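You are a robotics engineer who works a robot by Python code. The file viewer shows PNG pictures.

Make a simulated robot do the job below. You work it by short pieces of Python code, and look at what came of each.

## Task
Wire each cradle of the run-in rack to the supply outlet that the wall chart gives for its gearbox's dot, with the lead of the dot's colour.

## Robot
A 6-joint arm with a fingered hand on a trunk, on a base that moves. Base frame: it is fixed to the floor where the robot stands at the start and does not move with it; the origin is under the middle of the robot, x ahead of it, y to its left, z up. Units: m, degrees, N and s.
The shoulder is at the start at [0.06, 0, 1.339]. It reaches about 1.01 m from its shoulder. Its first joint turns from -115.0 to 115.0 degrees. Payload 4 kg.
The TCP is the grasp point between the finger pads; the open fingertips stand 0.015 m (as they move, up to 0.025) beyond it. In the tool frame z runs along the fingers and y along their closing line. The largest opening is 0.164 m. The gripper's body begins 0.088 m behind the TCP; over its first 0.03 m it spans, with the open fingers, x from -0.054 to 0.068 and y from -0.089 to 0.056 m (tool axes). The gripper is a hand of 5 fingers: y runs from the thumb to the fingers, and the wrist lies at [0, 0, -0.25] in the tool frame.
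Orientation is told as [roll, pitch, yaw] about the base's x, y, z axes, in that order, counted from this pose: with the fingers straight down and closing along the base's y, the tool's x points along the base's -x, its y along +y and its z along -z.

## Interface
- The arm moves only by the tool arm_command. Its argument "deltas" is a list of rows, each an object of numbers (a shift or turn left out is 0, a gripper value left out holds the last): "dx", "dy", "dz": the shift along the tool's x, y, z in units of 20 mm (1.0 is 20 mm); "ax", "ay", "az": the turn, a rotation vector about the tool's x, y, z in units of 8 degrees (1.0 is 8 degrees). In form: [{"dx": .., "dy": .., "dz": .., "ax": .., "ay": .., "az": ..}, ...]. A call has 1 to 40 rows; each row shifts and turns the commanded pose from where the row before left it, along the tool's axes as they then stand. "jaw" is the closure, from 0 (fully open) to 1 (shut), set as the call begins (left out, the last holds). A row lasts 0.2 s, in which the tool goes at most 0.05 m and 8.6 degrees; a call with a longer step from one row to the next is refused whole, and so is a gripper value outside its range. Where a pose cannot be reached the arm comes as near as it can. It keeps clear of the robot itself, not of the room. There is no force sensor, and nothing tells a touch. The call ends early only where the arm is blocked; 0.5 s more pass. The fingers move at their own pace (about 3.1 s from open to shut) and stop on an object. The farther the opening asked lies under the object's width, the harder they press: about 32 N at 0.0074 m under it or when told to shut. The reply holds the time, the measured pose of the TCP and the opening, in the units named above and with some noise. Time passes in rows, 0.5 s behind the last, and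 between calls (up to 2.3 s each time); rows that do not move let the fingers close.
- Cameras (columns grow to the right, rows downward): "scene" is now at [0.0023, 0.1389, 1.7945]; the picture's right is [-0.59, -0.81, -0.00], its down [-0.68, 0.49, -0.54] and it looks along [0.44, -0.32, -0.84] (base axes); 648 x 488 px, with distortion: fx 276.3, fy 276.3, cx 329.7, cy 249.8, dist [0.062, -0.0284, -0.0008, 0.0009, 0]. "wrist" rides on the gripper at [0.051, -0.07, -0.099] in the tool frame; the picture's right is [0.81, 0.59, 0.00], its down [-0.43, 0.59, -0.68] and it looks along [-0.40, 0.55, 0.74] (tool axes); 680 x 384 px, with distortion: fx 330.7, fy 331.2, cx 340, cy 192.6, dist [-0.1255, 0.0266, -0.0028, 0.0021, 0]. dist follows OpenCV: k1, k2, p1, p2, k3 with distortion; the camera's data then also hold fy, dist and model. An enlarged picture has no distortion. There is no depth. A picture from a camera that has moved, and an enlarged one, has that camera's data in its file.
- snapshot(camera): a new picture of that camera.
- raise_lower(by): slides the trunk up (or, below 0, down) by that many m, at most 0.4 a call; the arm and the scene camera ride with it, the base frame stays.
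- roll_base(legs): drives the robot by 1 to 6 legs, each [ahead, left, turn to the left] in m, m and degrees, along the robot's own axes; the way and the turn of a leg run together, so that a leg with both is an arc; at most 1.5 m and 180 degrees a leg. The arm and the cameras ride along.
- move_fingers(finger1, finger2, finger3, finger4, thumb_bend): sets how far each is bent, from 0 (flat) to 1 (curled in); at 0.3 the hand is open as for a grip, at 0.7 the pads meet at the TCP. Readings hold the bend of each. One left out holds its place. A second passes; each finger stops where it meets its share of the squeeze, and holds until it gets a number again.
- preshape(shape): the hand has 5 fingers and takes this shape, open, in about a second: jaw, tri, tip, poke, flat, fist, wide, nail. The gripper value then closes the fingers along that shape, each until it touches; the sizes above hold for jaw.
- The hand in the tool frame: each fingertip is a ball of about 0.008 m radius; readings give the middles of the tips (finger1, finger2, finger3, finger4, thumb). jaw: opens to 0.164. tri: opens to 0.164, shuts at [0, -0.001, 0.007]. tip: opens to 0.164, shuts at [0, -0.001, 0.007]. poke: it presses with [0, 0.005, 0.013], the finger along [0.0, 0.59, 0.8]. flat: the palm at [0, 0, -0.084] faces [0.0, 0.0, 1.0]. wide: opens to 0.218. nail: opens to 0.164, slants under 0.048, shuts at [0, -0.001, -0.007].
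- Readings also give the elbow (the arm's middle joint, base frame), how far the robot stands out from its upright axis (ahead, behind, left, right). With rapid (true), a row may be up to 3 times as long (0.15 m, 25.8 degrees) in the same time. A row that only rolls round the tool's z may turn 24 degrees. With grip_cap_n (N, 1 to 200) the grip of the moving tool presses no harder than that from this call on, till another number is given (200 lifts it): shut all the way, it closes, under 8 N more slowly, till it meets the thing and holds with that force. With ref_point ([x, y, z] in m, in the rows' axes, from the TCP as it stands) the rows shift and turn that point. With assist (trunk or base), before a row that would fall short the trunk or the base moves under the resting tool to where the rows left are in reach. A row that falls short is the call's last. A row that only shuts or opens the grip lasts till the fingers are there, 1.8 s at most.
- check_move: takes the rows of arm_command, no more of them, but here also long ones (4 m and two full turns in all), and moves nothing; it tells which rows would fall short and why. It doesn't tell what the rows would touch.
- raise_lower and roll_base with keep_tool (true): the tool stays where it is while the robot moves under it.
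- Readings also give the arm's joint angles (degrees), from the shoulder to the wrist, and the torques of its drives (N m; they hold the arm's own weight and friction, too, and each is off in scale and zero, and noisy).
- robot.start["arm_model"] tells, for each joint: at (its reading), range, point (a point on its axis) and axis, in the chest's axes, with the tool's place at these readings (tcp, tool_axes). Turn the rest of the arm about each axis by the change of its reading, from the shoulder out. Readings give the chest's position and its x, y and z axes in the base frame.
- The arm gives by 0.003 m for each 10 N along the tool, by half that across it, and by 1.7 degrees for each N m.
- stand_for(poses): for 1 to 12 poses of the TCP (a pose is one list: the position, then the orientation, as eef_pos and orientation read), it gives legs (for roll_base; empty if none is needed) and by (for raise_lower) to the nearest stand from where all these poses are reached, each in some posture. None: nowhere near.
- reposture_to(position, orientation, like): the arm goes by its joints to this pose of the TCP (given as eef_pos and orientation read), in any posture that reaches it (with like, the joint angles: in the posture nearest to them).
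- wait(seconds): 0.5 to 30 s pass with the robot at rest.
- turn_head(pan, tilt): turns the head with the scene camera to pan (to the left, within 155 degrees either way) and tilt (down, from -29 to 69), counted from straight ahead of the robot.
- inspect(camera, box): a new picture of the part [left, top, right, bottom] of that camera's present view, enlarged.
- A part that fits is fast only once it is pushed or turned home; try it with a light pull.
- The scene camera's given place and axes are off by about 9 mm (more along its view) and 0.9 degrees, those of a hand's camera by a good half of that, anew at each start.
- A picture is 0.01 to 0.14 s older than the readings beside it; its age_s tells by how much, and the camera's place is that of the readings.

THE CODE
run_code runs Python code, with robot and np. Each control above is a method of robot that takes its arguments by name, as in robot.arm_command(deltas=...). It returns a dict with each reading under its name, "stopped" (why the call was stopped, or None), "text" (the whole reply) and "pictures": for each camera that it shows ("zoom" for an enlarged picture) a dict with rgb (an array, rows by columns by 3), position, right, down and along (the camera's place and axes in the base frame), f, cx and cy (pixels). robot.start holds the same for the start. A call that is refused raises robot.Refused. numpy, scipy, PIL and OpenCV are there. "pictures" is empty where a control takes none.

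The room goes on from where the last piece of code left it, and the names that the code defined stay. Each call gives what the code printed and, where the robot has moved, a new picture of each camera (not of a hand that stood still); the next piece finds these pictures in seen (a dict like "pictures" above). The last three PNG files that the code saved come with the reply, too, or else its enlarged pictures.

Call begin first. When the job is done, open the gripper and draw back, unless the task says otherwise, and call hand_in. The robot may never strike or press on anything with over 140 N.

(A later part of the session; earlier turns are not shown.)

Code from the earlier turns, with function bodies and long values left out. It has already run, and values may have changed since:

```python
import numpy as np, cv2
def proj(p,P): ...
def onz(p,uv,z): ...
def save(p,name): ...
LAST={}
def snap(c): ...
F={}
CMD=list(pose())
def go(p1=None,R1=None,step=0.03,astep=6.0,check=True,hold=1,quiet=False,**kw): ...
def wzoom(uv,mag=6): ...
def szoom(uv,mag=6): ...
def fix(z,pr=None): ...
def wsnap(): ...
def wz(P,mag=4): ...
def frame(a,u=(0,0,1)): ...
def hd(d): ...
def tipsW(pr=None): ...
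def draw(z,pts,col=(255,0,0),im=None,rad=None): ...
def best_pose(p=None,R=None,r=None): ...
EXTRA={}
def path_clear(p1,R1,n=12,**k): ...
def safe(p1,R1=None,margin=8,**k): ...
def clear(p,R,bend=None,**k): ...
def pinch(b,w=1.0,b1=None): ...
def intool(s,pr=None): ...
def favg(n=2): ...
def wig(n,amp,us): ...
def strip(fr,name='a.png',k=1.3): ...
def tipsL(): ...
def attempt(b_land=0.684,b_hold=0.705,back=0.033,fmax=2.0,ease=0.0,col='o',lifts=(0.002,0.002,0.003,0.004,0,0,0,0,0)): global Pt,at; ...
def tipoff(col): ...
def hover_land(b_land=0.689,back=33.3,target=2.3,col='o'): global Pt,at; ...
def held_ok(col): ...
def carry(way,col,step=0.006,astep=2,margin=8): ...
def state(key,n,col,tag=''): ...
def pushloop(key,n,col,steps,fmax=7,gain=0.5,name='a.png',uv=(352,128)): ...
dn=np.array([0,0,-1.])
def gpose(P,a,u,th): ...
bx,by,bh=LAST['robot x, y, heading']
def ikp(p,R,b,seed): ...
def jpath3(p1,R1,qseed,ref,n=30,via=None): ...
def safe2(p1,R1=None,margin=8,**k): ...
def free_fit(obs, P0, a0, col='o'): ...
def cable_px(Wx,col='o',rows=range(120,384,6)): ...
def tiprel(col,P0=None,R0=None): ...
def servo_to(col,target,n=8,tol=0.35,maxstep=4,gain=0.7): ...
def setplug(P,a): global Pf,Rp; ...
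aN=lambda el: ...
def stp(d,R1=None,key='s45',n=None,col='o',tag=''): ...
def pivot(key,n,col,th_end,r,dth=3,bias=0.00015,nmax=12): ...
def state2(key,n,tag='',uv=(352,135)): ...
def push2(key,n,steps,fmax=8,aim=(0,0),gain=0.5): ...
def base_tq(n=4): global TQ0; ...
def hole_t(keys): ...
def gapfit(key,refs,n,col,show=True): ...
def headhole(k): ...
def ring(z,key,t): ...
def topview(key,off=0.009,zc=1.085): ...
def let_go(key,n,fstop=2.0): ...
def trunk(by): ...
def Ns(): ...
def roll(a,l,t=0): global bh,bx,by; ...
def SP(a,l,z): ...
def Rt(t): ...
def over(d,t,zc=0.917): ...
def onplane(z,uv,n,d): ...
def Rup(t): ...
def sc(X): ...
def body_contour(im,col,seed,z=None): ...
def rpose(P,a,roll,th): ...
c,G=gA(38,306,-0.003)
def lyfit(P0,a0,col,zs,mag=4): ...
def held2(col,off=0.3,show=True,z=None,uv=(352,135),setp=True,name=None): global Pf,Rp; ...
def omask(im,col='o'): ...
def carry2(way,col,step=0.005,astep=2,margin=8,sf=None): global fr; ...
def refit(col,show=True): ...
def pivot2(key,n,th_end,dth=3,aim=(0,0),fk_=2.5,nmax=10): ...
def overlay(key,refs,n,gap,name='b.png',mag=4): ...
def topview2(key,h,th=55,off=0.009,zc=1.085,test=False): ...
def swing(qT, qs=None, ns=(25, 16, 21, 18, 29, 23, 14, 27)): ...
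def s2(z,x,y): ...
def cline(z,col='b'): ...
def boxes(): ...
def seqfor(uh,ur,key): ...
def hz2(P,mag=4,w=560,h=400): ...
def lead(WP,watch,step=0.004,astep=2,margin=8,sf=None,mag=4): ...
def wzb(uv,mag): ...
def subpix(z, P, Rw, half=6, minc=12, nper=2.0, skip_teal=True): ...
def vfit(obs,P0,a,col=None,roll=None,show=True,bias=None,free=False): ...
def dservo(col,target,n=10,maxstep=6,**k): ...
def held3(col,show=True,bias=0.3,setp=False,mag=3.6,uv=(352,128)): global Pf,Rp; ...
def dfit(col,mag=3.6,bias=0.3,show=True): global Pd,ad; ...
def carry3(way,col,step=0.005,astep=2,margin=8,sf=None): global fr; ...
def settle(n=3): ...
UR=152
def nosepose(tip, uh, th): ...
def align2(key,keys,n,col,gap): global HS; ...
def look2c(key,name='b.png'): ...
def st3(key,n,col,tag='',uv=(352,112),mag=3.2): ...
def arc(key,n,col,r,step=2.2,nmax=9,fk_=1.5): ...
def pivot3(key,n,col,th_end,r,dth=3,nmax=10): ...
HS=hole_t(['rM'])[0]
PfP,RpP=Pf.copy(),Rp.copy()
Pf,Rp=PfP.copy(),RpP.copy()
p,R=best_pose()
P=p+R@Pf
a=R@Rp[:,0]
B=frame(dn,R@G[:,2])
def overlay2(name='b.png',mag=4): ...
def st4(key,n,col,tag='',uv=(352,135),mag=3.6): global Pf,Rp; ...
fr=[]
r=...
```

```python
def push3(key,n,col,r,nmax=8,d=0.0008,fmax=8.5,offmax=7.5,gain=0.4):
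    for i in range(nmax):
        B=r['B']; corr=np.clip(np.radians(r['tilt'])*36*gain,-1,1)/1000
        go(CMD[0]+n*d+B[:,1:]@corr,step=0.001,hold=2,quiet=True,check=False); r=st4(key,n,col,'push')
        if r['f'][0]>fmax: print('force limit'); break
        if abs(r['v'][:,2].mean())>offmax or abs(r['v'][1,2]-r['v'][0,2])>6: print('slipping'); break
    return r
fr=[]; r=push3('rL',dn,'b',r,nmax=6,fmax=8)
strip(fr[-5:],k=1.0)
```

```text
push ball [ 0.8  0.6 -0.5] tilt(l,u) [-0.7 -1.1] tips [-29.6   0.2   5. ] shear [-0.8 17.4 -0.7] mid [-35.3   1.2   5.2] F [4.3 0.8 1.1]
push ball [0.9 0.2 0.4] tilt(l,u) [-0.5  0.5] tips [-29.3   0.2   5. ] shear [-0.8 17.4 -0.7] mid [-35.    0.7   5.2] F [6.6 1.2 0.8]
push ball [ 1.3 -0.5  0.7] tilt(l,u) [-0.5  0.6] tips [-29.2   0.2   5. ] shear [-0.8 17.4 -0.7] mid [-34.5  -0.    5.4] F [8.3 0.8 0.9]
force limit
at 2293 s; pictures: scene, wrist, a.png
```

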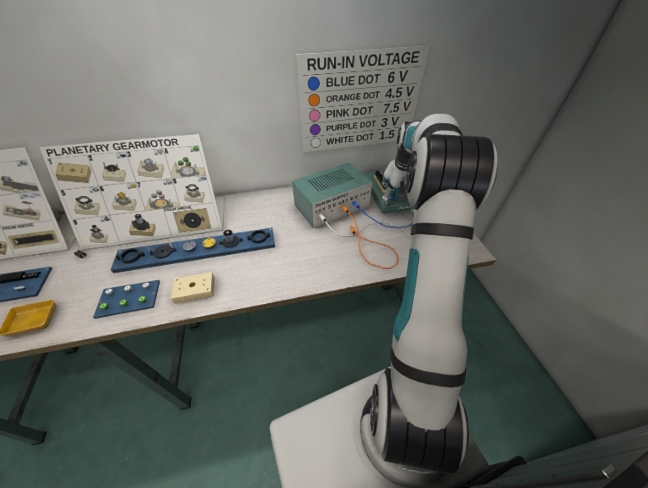

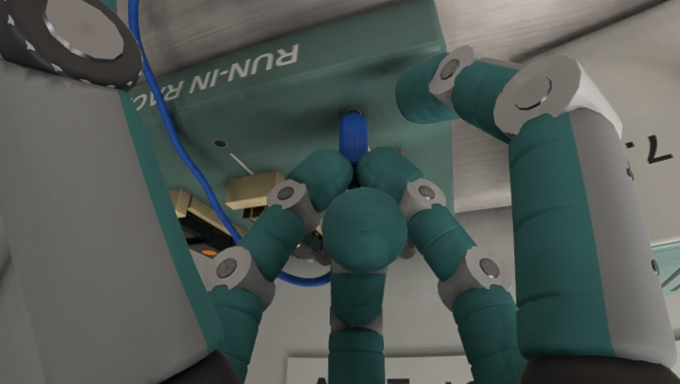

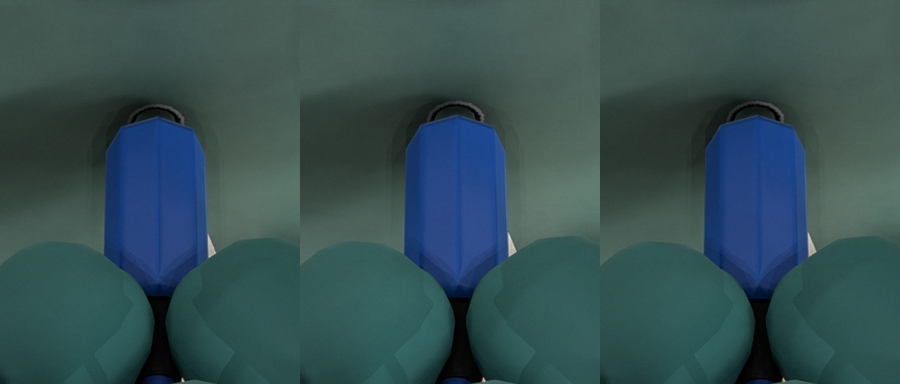

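```python
fr=[]
wig(dn,0.0013,[B[:,1],B[:,2]]); r=st4('rL',dn,'b','wig'); g=gapfit('rL',['rM'],dn,'b')
if abs(r['v'][:,2].mean())<7:
    r=push3('rL',dn,'b',r,nmax=5,fmax=8.5); g=gapfit('rL',['rM'],dn,'b')
strip(fr[-5:],k=1.0)
```

```text
wig ball [ 1.7 -0.5  0.1] tilt(l,u) [0.7 1. ] tips [-28.6   0.1   5.1] shear [ 0.7 17.5 -2.3] mid [-33.6  -0.8   4.6] F [7.2 1.  0.5]
   gap 4.46 yaw 0.8 lat -0.13 rms 0.48 holes 1 [ 0.   0.1 -0.4]
push ball [2.2 0.2 0.1] tilt(l,u) [0.7 1. ] tips [-28.6   0.1   5.1] shear [ 0.7 17.5 -2.3] mid [-33.1  -0.1   4.5] F [7.  1.2 0.9]
push ball [2.3 0.  0.1] tilt(l,u) [-0.1  1.6] tips [-28.6  -0.    5.4] shear [ 0.4 17.5 -2.4] mid [-33.    0.    4.5] F [8.9 1.  0.5]
force limit
   gap 4.56 yaw 0.1 lat 0.05 rms 0.44 holes 1 [-0.3  0.1 -0.7]
at 2301 s; pictures: scene, wrist, a.png
```

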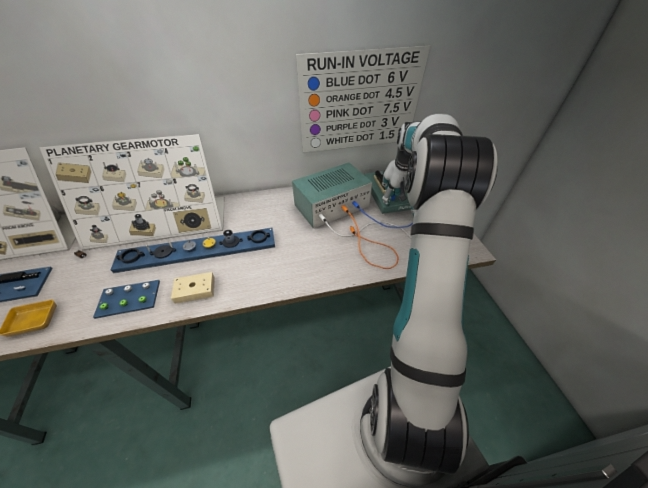

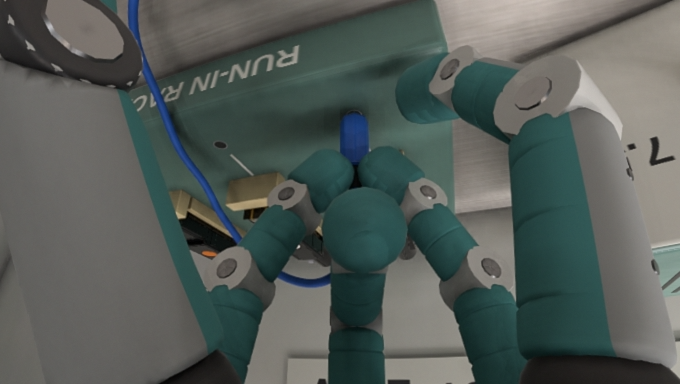

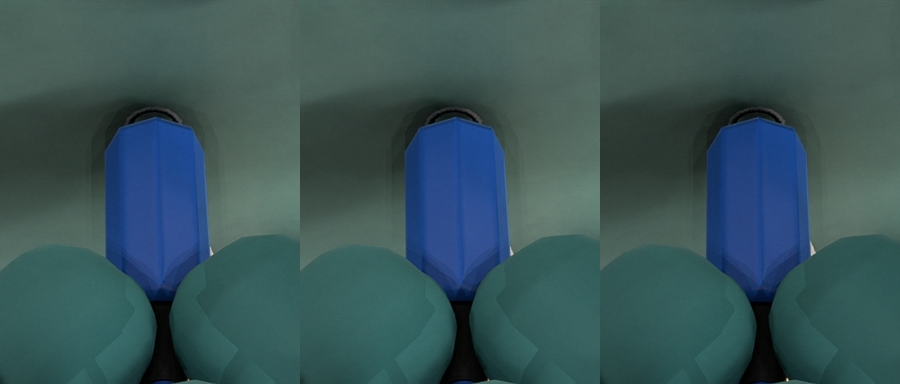

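```python
fr=[]
for k_ in range(2):
    wig(dn,0.0015,[B[:,2],B[:,1]]); r=st4('rL',dn,'b','wig')
    if abs(r['v'][:,2].mean())>7.3: break
    r=push3('rL',dn,'b',r,nmax=5,fmax=10.3); g=gapfit('rL',['rM'],dn,'b')
    if abs(r['v'][:,2].mean())>7.3 or g<0: break
strip(fr[-5:],k=1.0)
```

```text
wig ball [1.9 1.  1.3] tilt(l,u) [1.8 0.9] tips [-28.5   0.2   5.1] shear [ 1.  17.5 -2.2] mid [-33.3   0.1   5.8] F [6.7 1.  0.9]
push ball [2.3 0.  0.6] tilt(l,u) [0.8 0.4] tips [-28.4   0.1   4.9] shear [ 0.8 17.5 -2.3] mid [-32.8  -0.3   5.3] F [8.6 1.  0.4]
push ball [ 3.2 -1.   0.2] tilt(l,u) [ 0.  -0.2] tips [-28.5   0.1   5.2] shear [ 0.6 17.5 -2.4] mid [-31.8  -1.    5.5] F [8.4 1.4 1.3]
push ball [ 4.2 -0.4  1.1] tilt(l,u) [-0.5  0.1] tips [-28.4  -0.    5.3] shear [ 0.4 17.5 -2.5] mid [-30.8  -0.2   6.3] F [10.7  1.3  0.4]
force limit
   gap 3.55 yaw -0.3 lat -0.09 rms 0.49 holes 1 [-0.9  0.7 -2. ]
wig ball [4.5 0.3 0.5] tilt(l,u) [ 0.9 -0.2] tips [-28.2   0.1   5.1] shear [ 0.8 17.5 -2.3] mid [-30.2  -0.1   5.8] F [7.3 0.8 0.4]
push ball [5.5 0.3 1.4] tilt(l,u) [0.4 0.3] tips [-28.1   0.    5.3] shear [ 0.6 17.5 -2.4] mid [-29.3   0.1   6.6] F [8.4 0.7 1. ]
push ball [5.4 0.2 1.1] tilt(l,u) [0.1 1.5] tips [-27.7   0.    5.6] shear [ 0.5 17.5 -2.4] mid [-29.    0.1   5.7] F [10.2  0.9  0.4]
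push ball [ 5.7 -0.3  0.3] tilt(l,u) [0.2 1.3] tips [-27.5   0.    5.9] shear [ 0.5 17.5 -2.4] mid [-28.5  -0.4   5.4] F [9.6 0.5 0.9]
push ball [ 6.1 -1.   0.9] tilt(l,u) [-0.6  1.4] tips [-27.5  -0.    5.9] shear [ 0.3 17.5 -2.5] mid [-28.2  -0.7   5.9] F [9.9 1.  0.5]
push ball [ 6.2 -0.3  0.5] tilt(l,u) [-0.2  0.2] tips [-27.5   0.    5.9] shear [ 0.5 17.5 -2.4] mid [-27.9  -0.2   6.3] F [10.3  0.4  0.6]
   gap -0.18 yaw -0.2 lat 0.0 rms 0.36 holes 1 [-0.5  0.1 -0.9]
at 2322 s; pictures: scene, wrist, a.png
```

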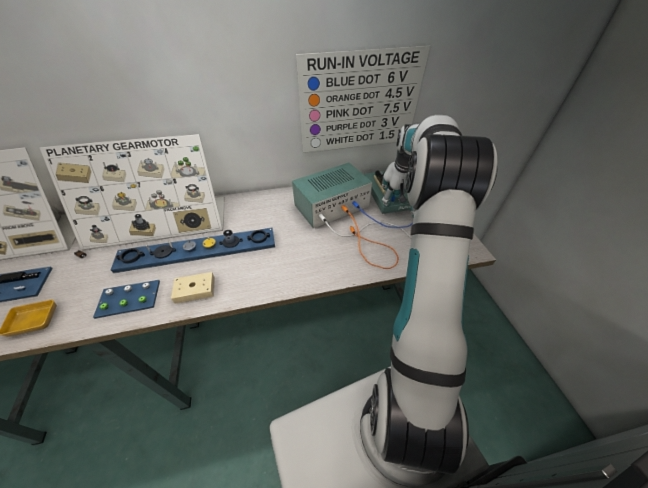

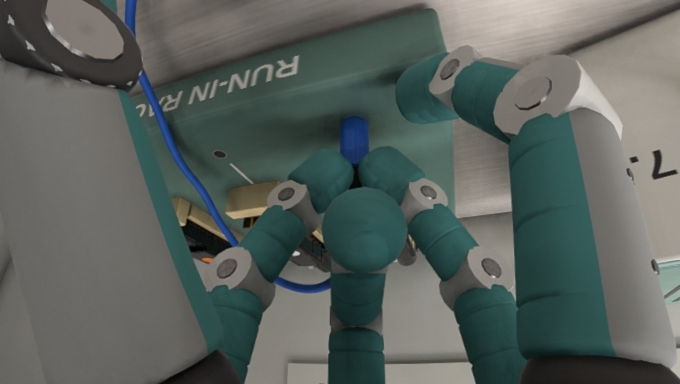

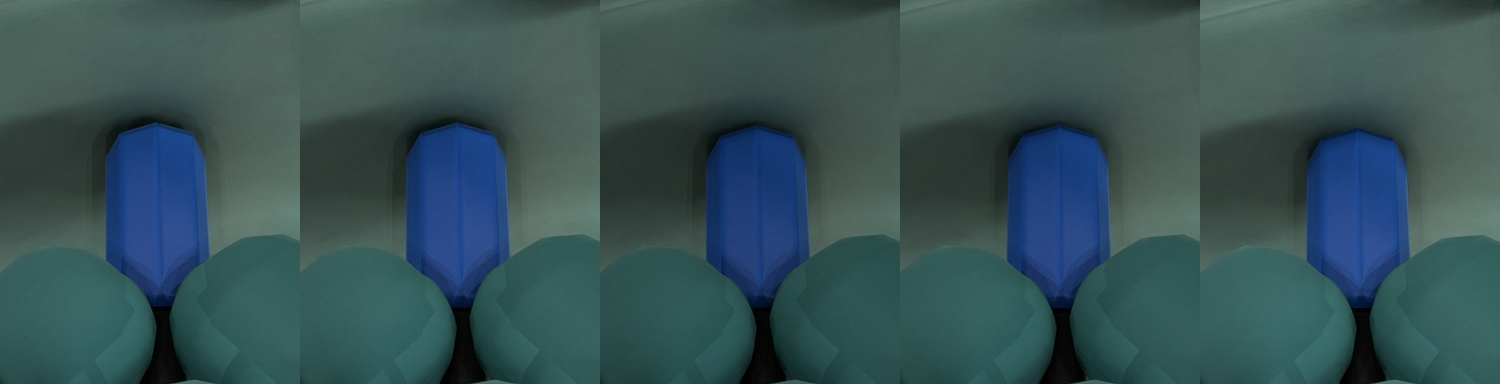

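```python
fr=[]; print(clear(*CMD,n=2))
wig(dn,0.0012,[B[:,2],B[:,1]]); r=st4('rL',dn,'b','wig'); g=gapfit('rL',['rM'],dn,'b')
r=push3('rL',dn,'b',r,nmax=5,d=0.0006,fmax=12.5); g=gapfit('rL',['rM'],dn,'b')
wig(dn,0.001,[B[:,2],B[:,1]]); r=st4('rL',dn,'b','wig'); g=gapfit('rL',['rM'],dn,'b')
strip(fr[-5:],k=1.0)
```

```text
[(5.3, 'rack', 'f1.3.00'), (28.7, 'cradlerL', 'f2.2.75')]
wig ball [5.8 0.2 0.2] tilt(l,u) [0.  1.1] tips [-27.6   0.    5.8] shear [-0.8 18.6 -1.3] mid [-28.5   0.2   5.3] F [10.6  0.8  2.4]
   gap -0.08 yaw 0.1 lat -0.17 rms 0.35 holes 1 [-0.4 -0.5 -0.1]
push ball [ 6.1 -0.4  0.4] tilt(l,u) [-0.1  1.7] tips [-27.3   0.2   6.2] shear [-0.9 18.6 -1.3] mid [-28.   -0.2   5.7] F [11.3  1.5  2.9]
push ball [ 6.6 -0.9  0.7] tilt(l,u) [-0.2  1.3] tips [-27.3   0.1   6.1] shear [-0.9 18.6 -1.3] mid [-27.4  -0.6   6. ] F [11.6  1.8  2.8]
push ball [ 6.8 -1.6  0.4] tilt(l,u) [0.4 2.3] tips [-24.4   2.8   9.6] shear [ 0.4 13.8 -1.8] mid [-24.6   0.9   8.7] F [ 0.1 -0.  -1.8]
slipping
   gap -0.4 yaw -0.8 lat -0.57 rms 0.47 holes 1 [ 1.2 -0.   1.2]
wig ball [ 6.4 -0.4 -0. ] tilt(l,u) [-1.3  2.5] tips [-20.1   1.5  12.2] shear [-0.3 15.7 -3.2] mid [-20.8   1.7  11.1] F [0.2 0.5 0.3]
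   gap -0.16 yaw -0.7 lat -0.15 rms 0.73 holes 1 [-0.1  0.4 -0.8]
at 2336 s; pictures: scene, wrist, a.png
```

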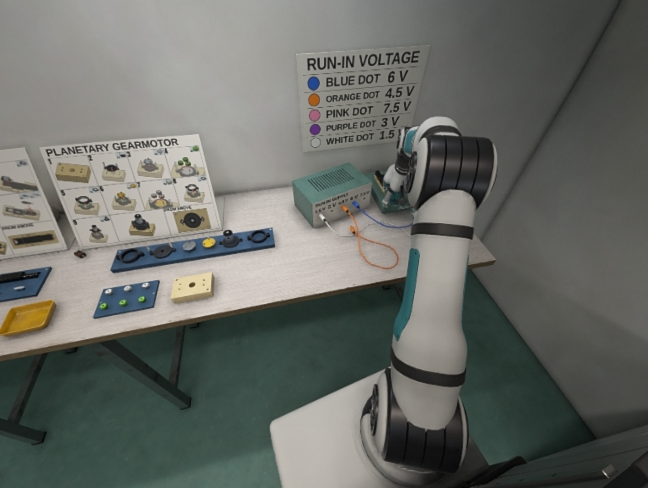

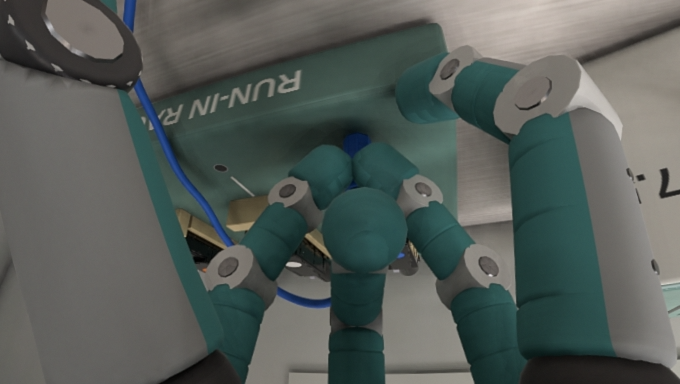

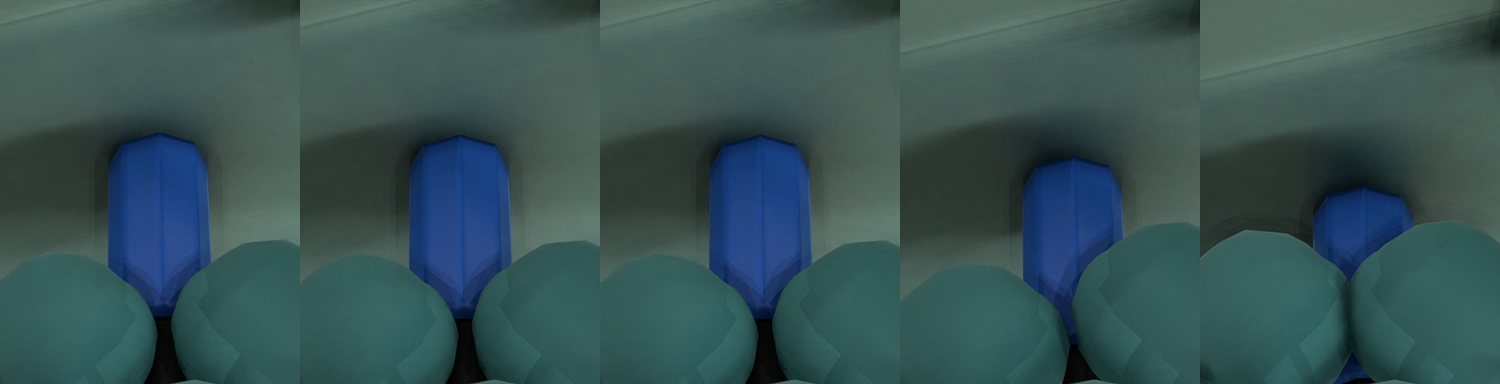

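```python
print(clear(*CMD,n=2),tipsW()[0])
go(CMD[0]+[0,0,0.014],step=0.002,hold=1,quiet=True,check=False); pinch(0.665,1.0); settle(2)
Pd=F['rL']+HS; ad=dn.copy()
safe(*gpose(Pd+[0,0,0.036]+hd(UR)*0.008,dn,hd(UR),30),step=0.003,astep=2,hold=2,margin=3,quiet=True); settle(2)
v,Fp,z=dfit('b'); print('hole',F['rL']+hole_t(['rM'])[0]); gapfit('rL',['rM'],dn,'b')
z=wz(F['rL']+[0,0,0.012],6); save(cv2.resize(np.clip(z['rgb']*1.5,0,255).astype(np.uint8),None,fx=2,fy=2),'a.png')
```

```text
[(3.8, 'rack', 'f1.3.00'), (31.7, 'cradlerL', 'f2.2.50')] [ 0.6176 -0.3595  0.8499]
  tips [-37.3  -2.7   3.7] theta 25.9 yaw 0.3 P [ 0.644  -0.3953  0.8397] [ 0.06  -0.035 -0.998] 219 [0.66, 0.66]
hole [ 0.6433 -0.3956  0.8396]
   gap -0.1 yaw 0.3 lat -0.63 rms 0.35 holes 1 [ 0.   0.3 -0.5]
at 2344 s; pictures: scene, wrist, a.png
```

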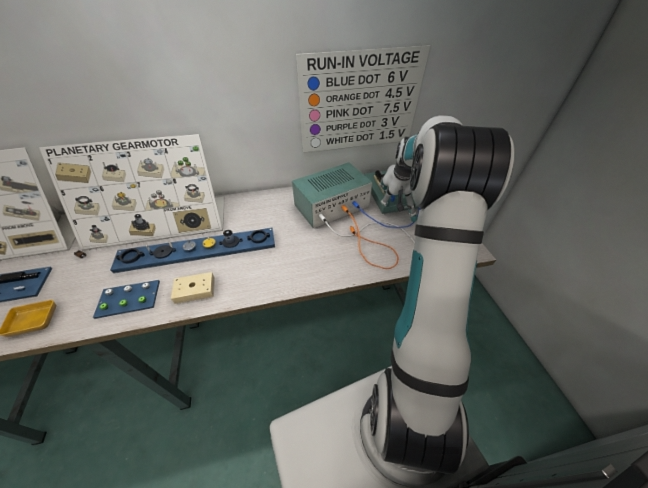

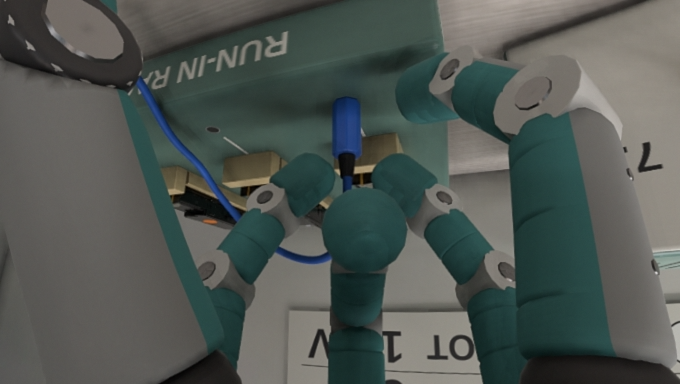

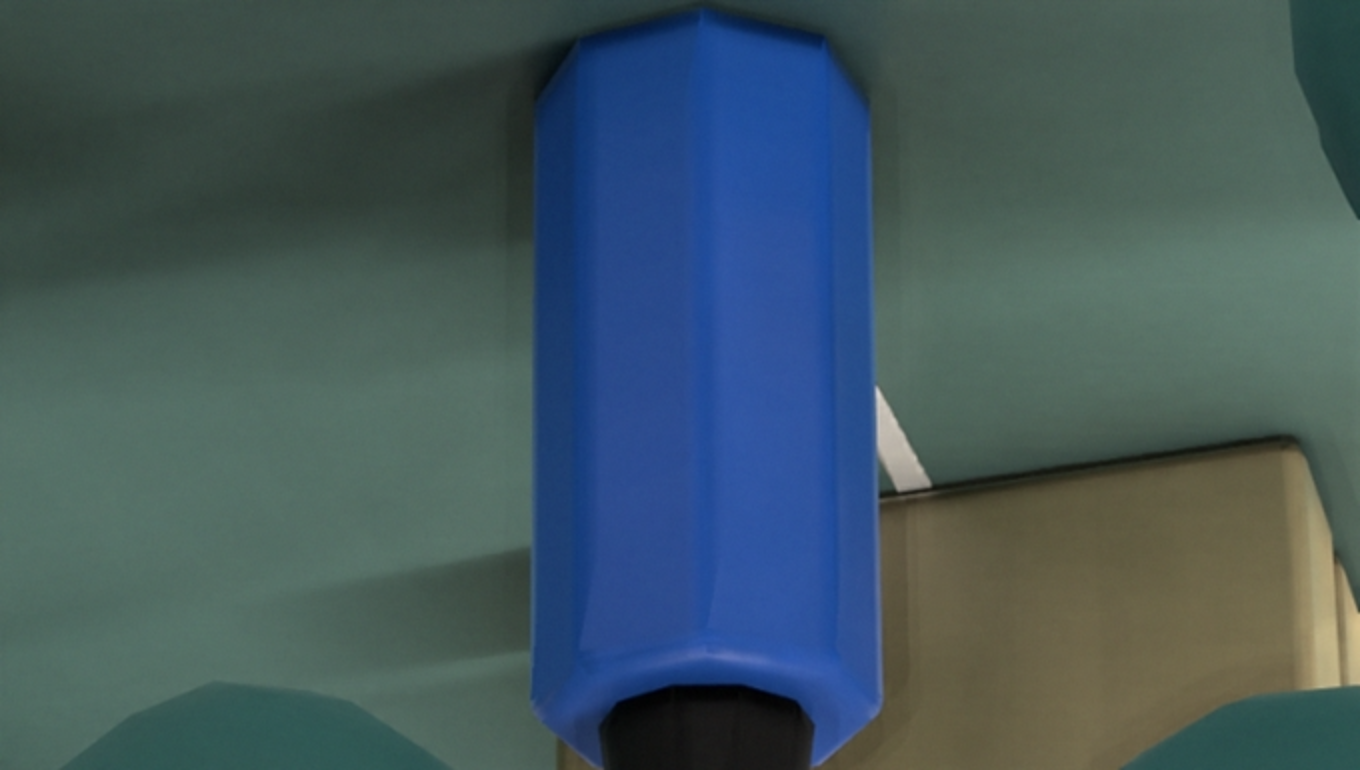

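```python
def regrip(key,refs,n,col,back=34.5):
    global Pd,HS
    for i in range(6):
        HS=hole_t(refs)[0]; z=wz(F[key]+HS-n*0.014,3.6); P,Rw,C=vfit([z],F[key]+HS,n,col,bias=0.3,show=False)
        T=tipsW(z['tool'])[[1,3]].mean(0); Fp=frame(n,z['tool'][1]@G[:,2]); v=(T-P)@Fp*1000; vh=(T-F[key]-HS)@Fp*1000; print(v.round(1),vh.round(1))
        e=np.array([-back,0,-1.3])-v
        if np.all(np.abs(e)<[0.7,0.6,0.5]): break
        e*=0.75; e*=min(1,4/np.linalg.norm(e)); go(CMD[0]+Fp@e/1000,step=0.002,hold=3,quiet=True,check=False)
regrip('rL',['rM'],dn,'b')
Pf=np.array(LAST['fingertips'])[[1,3]].mean(0); base_tq(3); pinch(0.68,0); pinch(0.708,0); fr=[]
m,f_=push2('rL',dn,[0.001]*8,fmax=11,aim=(0,0),gain=0.0); gapfit('rL',['rM'],dn,'b')
for i in range(12):
    go(CMD[0]-dn*0.001,step=0.002,hold=1,quiet=True,check=False); m,f_,B,sh_=state2('rL',dn,'pull')
    if f_[0]<-3 or m[0]<-36.5: break
gapfit('rL',['rM'],dn,'b'); pinch(0.65,0); gapfit('rL',['rM'],dn,'b')
strip([np.clip(f*1.4,0,255).astype(np.uint8) for f in fr[::3][-5:]],k=1.0)
```

```text
[-37.3  -2.7   6. ] [-37.1  -3.4   5.8]
[-35.7  -1.2   2.1] [-35.4  -1.8   1.8]
[-34.1   0.4   0.1] [-33.5  -0.   -0.6]
[-34.5  -0.8  -1.5] [-33.6  -1.   -2.7]
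[-34.3   0.1  -1.6] [-33.7  -0.2  -2.3]
start mid [-32.2  -0.8  -1.3] shear [-0.8 18.1  0.3] F [ 2.8 -0.  -0.4] [0.68, 0.68]
0.001 mid [-31.4  -0.3  -0.8] shear [-0.8 18.1  0.3] F [ 3.  -0.4  0.6] [0.68, 0.68]
0.001 mid [-30.5   0.   -0.7] shear [-0.8 18.1  0.2] F [ 4.7 -0.2  0.6] [0.68, 0.68]
0.001 mid [-29.6   0.4  -0.8] shear [-0.8 18.1  0.2] F [5.5 0.7 0.2] [0.68, 0.68]
0.001 mid [-29.6   1.5  -0.5] shear [ 1.  18.   0.4] F [4.  1.5 1.7] [0.69, 0.68]
0.001 mid [-29.8   0.3  -1.1] shear [ 0.1 17.3 -1. ] F [5.4 1.3 2.4] [0.69, 0.68]
0.001 mid [-29.5   0.5  -1. ] shear [ 0.1 17.3 -0.9] F [ 6.3 -0.   2. ] [0.69, 0.68]
0.001 mid [-29.4   0.3  -1.2] shear [ 0.1 17.3 -0.9] F [8.2 0.1 1.5] [0.69, 0.68]
0.001 mid [-29.9  -0.1  -2.1] shear [ 1.5 18.5 -0. ] F [9.1 0.5 1.3] [0.69, 0.68]
   gap -0.09 yaw -0.3 lat -0.03 rms 0.39 holes 1 [-0.1 -0.  -0.3]
pull mid [-30.9   0.3  -2.7] shear [ 1.5 18.5  0. ] F [8.7 0.4 1.3] [0.69, 0.68]
pull mid [-30.4  -0.   -2.1] shear [ 0.4 18.9 -1. ] F [6.6 0.6 1.4] [0.69, 0.68]
pull mid [-30.6  -0.   -2. ] shear [ 0.4 18.9 -1. ] F [ 5.3 -0.1  1.3] [0.69, 0.68]
pull mid [-30.8  -0.4  -1.4] shear [ 0.4 18.9 -1. ] F [3.3 0.5 1.7] [0.69, 0.68]
pull mid [-31.2  -0.2  -0.6] shear [ 0.8 18.  -1.3] F [2.5 0.5 1.4] [0.69, 0.68]
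pull mid [-30.2   0.   -0.4] shear [-0.3 18.9 -1.5] F [1.8 0.9 1.5] [0.68, 0.68]
pull mid [-30.1   1.3  -0.3] shear [ 0.5 20.  -0.5] F [0.1 0.6 1.2] [0.68, 0.68]
pull mid [-32.    0.7  -0.7] shear [ 0.5 20.  -0.5] F [-0.7  0.3  0.6] [0.69, 0.68]
pull mid [-32.9   0.6  -0.1] shear [-0.1 19.6 -1.5] F [-1.5  0.2  1.1] [0.69, 0.68]
pull mid [-33.7  -0.2   0.3] shear [-0.  20.5 -2.2] F [-0.1  0.1  1. ] [0.69, 0.68]
pull mid [-33.9  -1.4   0.8] shear [ 0.5 18.8 -1.4] F [-0.9 -0.5  0.6] [0.69, 0.69]
pull mid [-34.7  -0.9   0.8] shear [ 0.4 19.6 -1.1] F [-1.5 -0.4  0.2] [0.69, 0.69]
   gap -0.24 yaw 0.1 lat -0.4 rms 0.32 holes 1 [-0.1  0.2 -0.6]
   gap -0.18 yaw 0.2 lat -0.29 rms 0.29 holes 1 [-0.2  0.3 -0.8]
at 2376 s; pictures: scene, wrist, a.png
```

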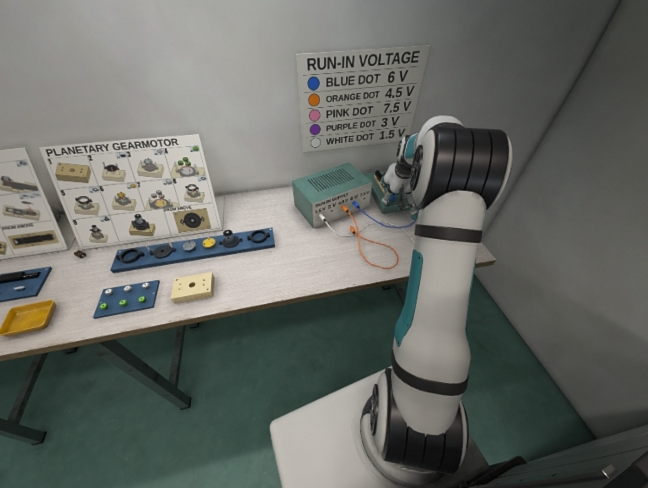

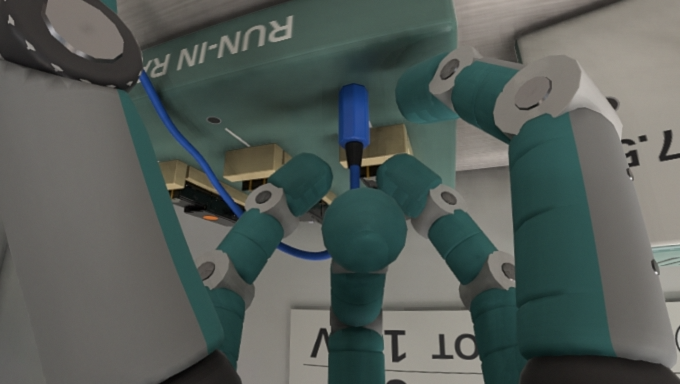

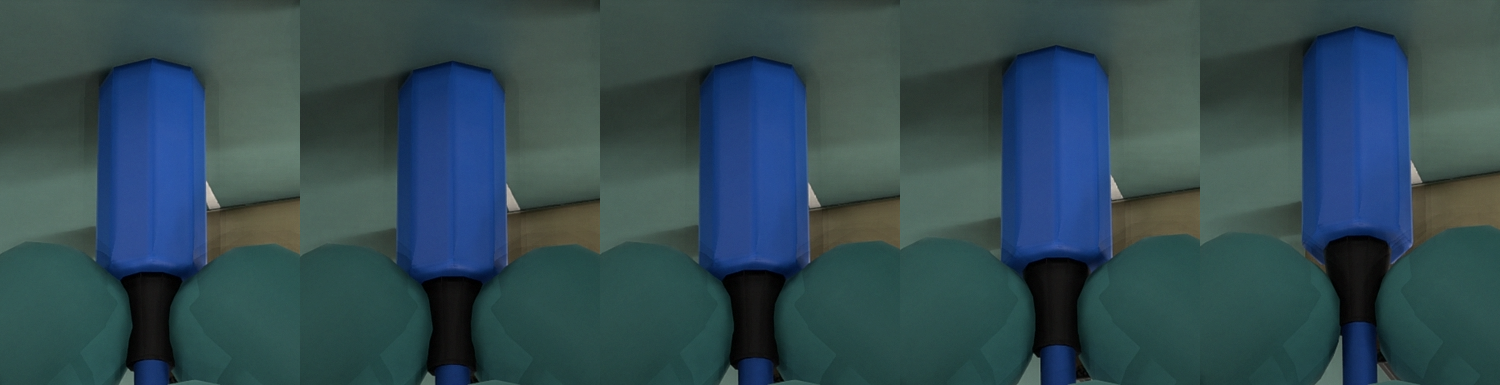

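```python
EXTRA['b_r']=(F['rL']+[0,0,0.003],F['rL']+[0,0,0.04],0.007)
go(CMD[0]+hd(UR)*0.025+[0,0,0.012],step=0.005,hold=1,quiet=True)
safe(CMD[0]+hd(UR)*0.05+[0,0,0.06],step=0.01,hold=1,quiet=True)
safe(*gpose([0.47,-0.33,1.06],dn,hd(150),10),step=0.02,astep=3,quiet=True); trunk(0.16); settle()
print(LAST['joint angles'])
safe(*gpose([0.40,-0.50,1.15],dn,hd(140),10),step=0.02,astep=3,quiet=True)
S=snap('scene'); s=szoom(proj(S,np.array([0.54,-0.33,0.83])),3); save(cv2.resize(s['rgb'],None,fx=2,fy=2,interpolation=cv2.INTER_CUBIC),'b.png'); sL=s
```

```text
None [0.4703, -0.3267, 1.2275] [0.0944, -0.0788, 1.4867] [-0.038, -0.0273, 1.1437] [0.554, 0.345, 0.313, 0.359]
[34.2, 8.2, 0.0, 89.3, 0.7, 72.6, -40.5]
at 2389 s; pictures: scene, wrist, b.png
```

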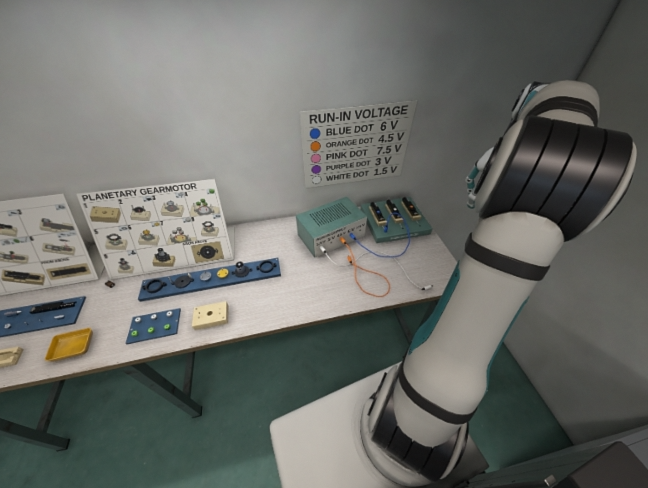

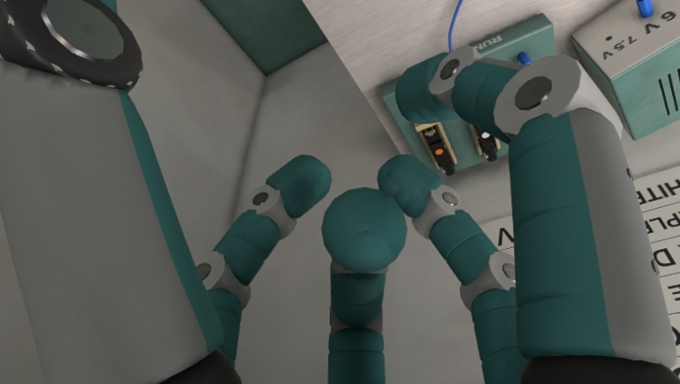

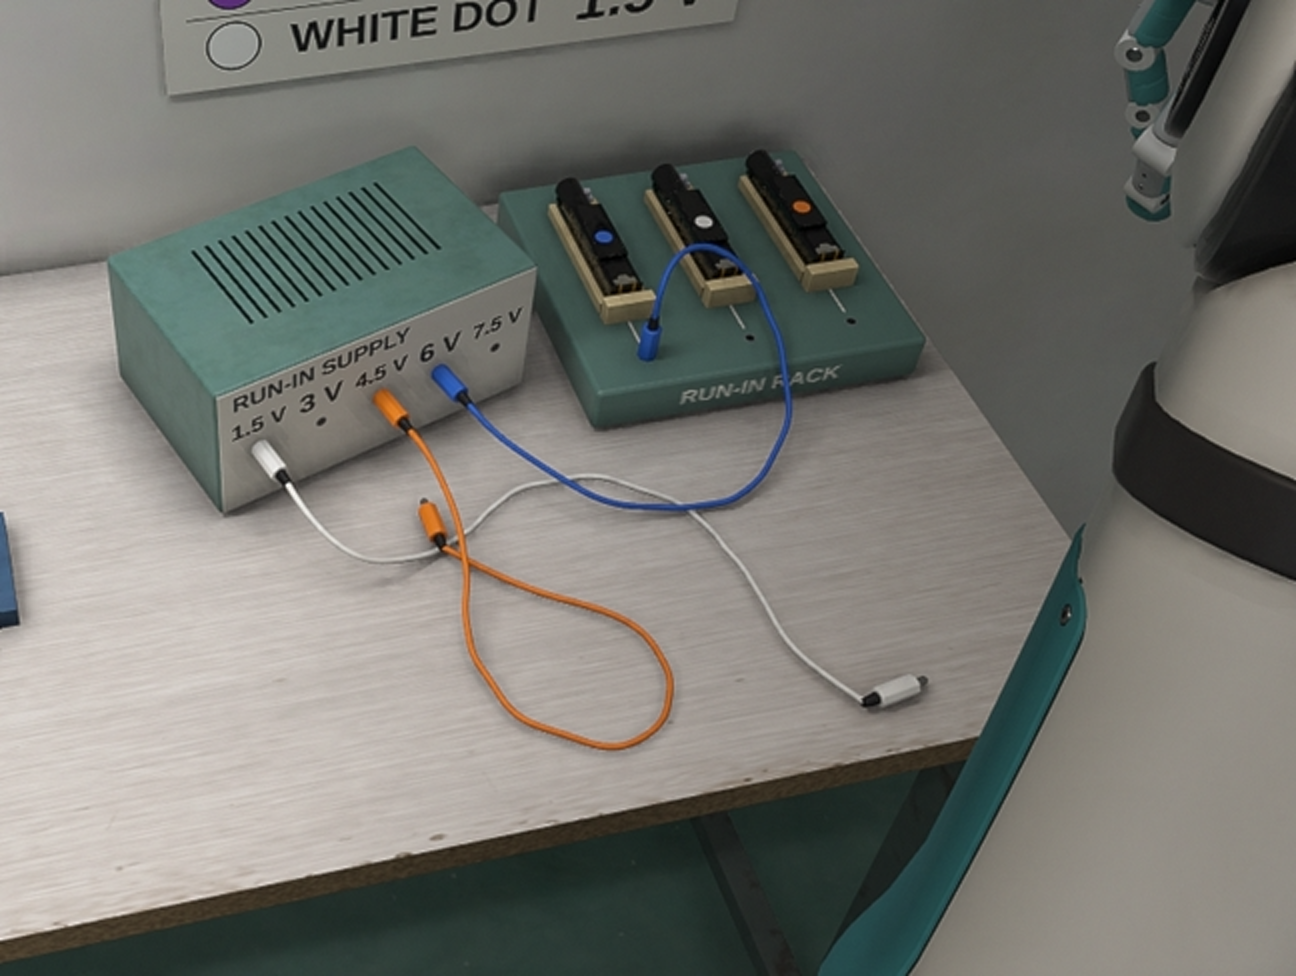

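```python
obsC=[]
for Pq,h,th in (([0.55,-0.50,0.97],160,95),([0.565,-0.42,0.99],160,95)):
    p,R=gpose(Pq,hd(h),[0,0,1],th); print(ikp(p,R,(bx,by,bh,0),LAST['joint angles']),path_clear(p,R,n=20))
    safe(p,R,step=0.02,astep=3,hold=3,margin=12); settle(2)
    obsC.append(wsnap())
save(cv2.resize(obsC[0]['rgb'],None,fx=2,fy=2,interpolation=cv2.INTER_CUBIC),'a.png'); save(cv2.resize(obsC[1]['rgb'],None,fx=2,fy=2,interpolation=cv2.INTER_CUBIC),'b.png')
```

```text
([43, 50, 0, 62, 2, 63, -60], 0.0) (128.2, 'rack', 'f2.3.00')
t 2391.8 err mm [-0.9  0.4  1.5] deg [-0.03  0.25 -0.21] q [42.6, 49.5, 0.0, 62.6, 2.0, 63.3, -59.3] chest [-0.0359, -0.0274, 1.1431]
([37, 41, 0, 74, 2, 60, -54], 0.0) (115.5, 'b_r', 'f2.3.00')
t 2394.7 err mm [-1.4  1.   1.3] deg [-0.13  0.22 -0.21] q [36.5, 41.2, 0.0, 74.1, 1.4, 59.9, -53.0] chest [-0.0358, -0.0271, 1.1431]
at 2396 s; pictures: scene, wrist, a.png, b.png
```

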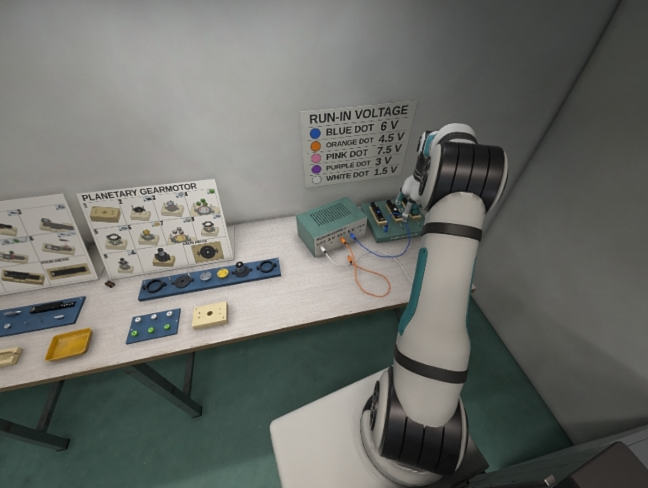

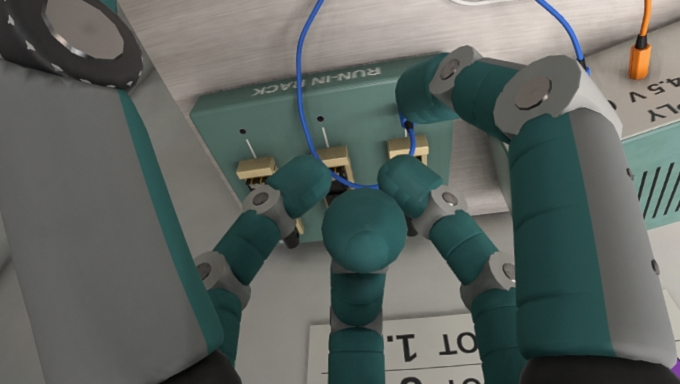

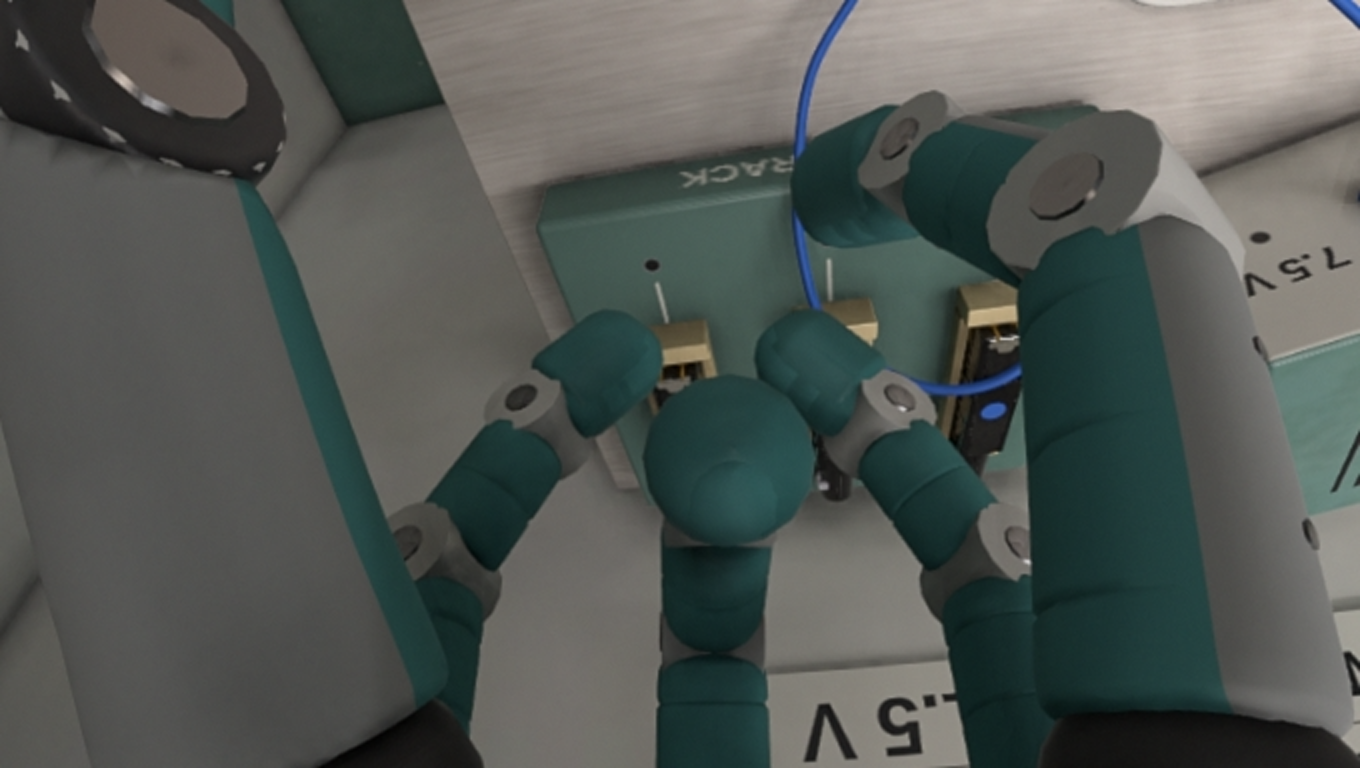

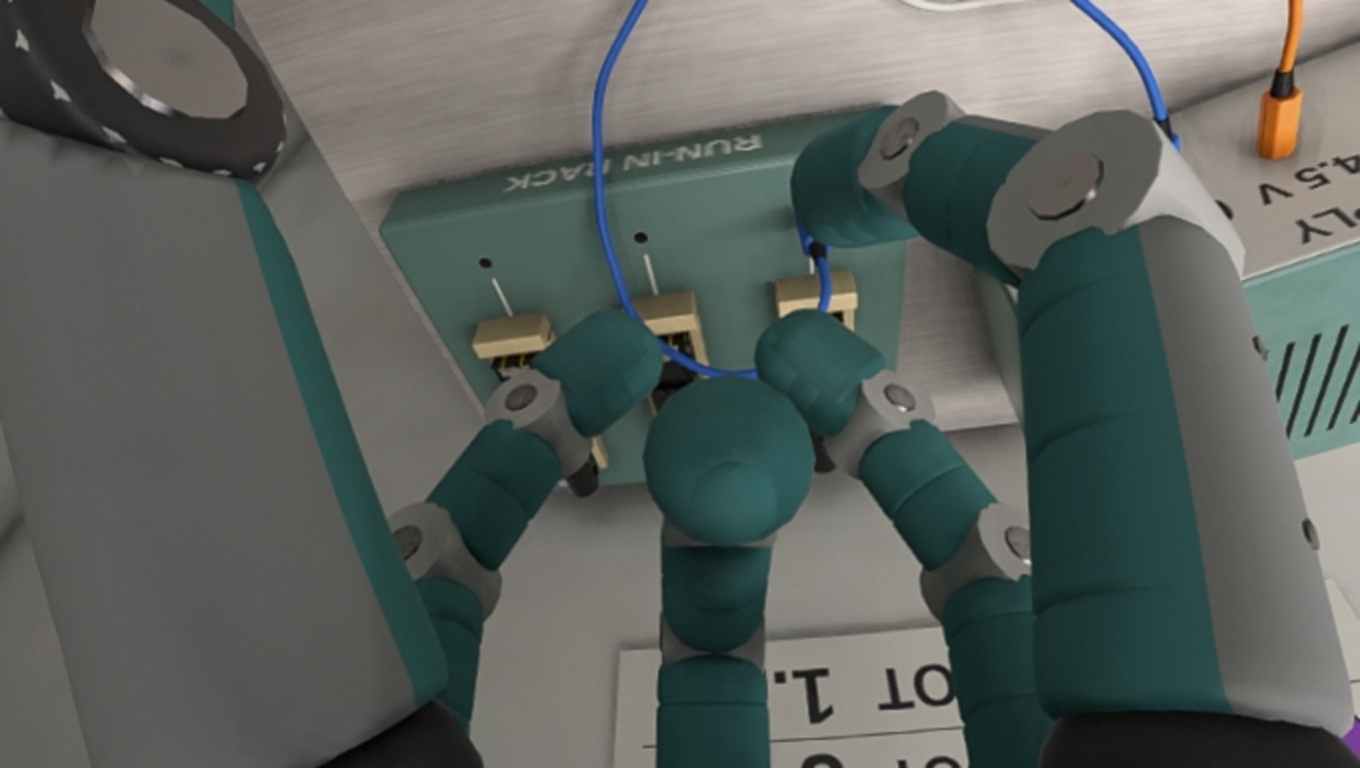

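```python
def bline(z,x0,x1,y1):
    f=z['rgb'].astype(float); m=((f[...,2]-f[...,1])/(f[...,2]+12)>0.3); out=[]
    for y in range(y1):
        x=np.where(m[y,x0:x1])[0]
        if 2<=len(x)<=10 and x[-1]-x[0]<12: out.append((x0+x.mean(),y))
    return np.array(out)
def match(za,La,zb,Lb,zr,every=8):
    out=[]
    for uv in La[::every]:
        best=None
        for zz in np.arange(*zr,0.0003):
            X=onz(za,uv,zz); u=proj(zb,X)
            if not (Lb[0,1]<=u[1]<=Lb[-1,1]): continue
            d=abs(u[0]-np.interp(u[1],Lb[:,1],Lb[:,0]))
            if best is None or d<best[0]: best=(d,X)
        if best and best[0]<1: out.append(best[1])
    return np.array(out)
za,zb=obsC; CB=match(za,bline(za,385,440,155),zb,bline(zb,285,335,165),(0.795,0.95)); print(CB.round(4))
```

```text
[[ 0.5498 -0.4417  0.8148]
 [ 0.5528 -0.4466  0.8184]
 [ 0.5566 -0.4513  0.8202]
 [ 0.5601 -0.4558  0.8229]
 [ 0.564  -0.4596  0.8253]
 [ 0.5688 -0.463   0.8262]
 [ 0.5735 -0.4658  0.828 ]
 [ 0.5785 -0.4679  0.8298]
 [ 0.5838 -0.4701  0.8313]
 [ 0.5885 -0.4719  0.8343]
 [ 0.6133 -0.4801  0.8478]
 [ 0.619  -0.4809  0.8505]
 [ 0.6253 -0.4813  0.8529]
 [ 0.6314 -0.4818  0.8556]
 [ 0.6379 -0.4822  0.858 ]
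 [ 0.6424 -0.4814  0.8634]]
at 2396 s; pictures: none, as the robot has not moved
```

```python
Pc0=np.array([0.570,-0.4637,0.8263]); hC=150
print(clear(*gpose(Pc0,hd(hC),[0,0,1],92),n=3),ikp(*gpose(Pc0,hd(hC),[0,0,1],92),(bx,by,bh,0),LAST['joint angles']))
safe(*gpose(Pc0+[0,0,0.08],hd(hC),[0,0,1],92),step=0.015,astep=3,quiet=True)
safe(*gpose(Pc0+[0,0,0.02],hd(hC),[0,0,1],92),step=0.008,hold=2,quiet=True); settle(2)
z=wz(Pc0,2.5); im=draw(z,CB); im=draw(z,[tipsW()[[1,3]].mean(0)*[1,1,0]+[0,0,Pc0[2]]],(255,255,0),im)
save(cv2.resize(im,None,fx=2,fy=2,interpolation=cv2.INTER_CUBIC),'a.png')
```

```text
[(7.4, 'rack', 'f2.2.00'), (16.0, 'bench', 'f1.3.00'), (16.0, 'table', 'f1.3.00')] ([39, 62, 0, 62, 0, 54, -45], 0.0)
at 2401 s; pictures: scene, wrist, a.png
```

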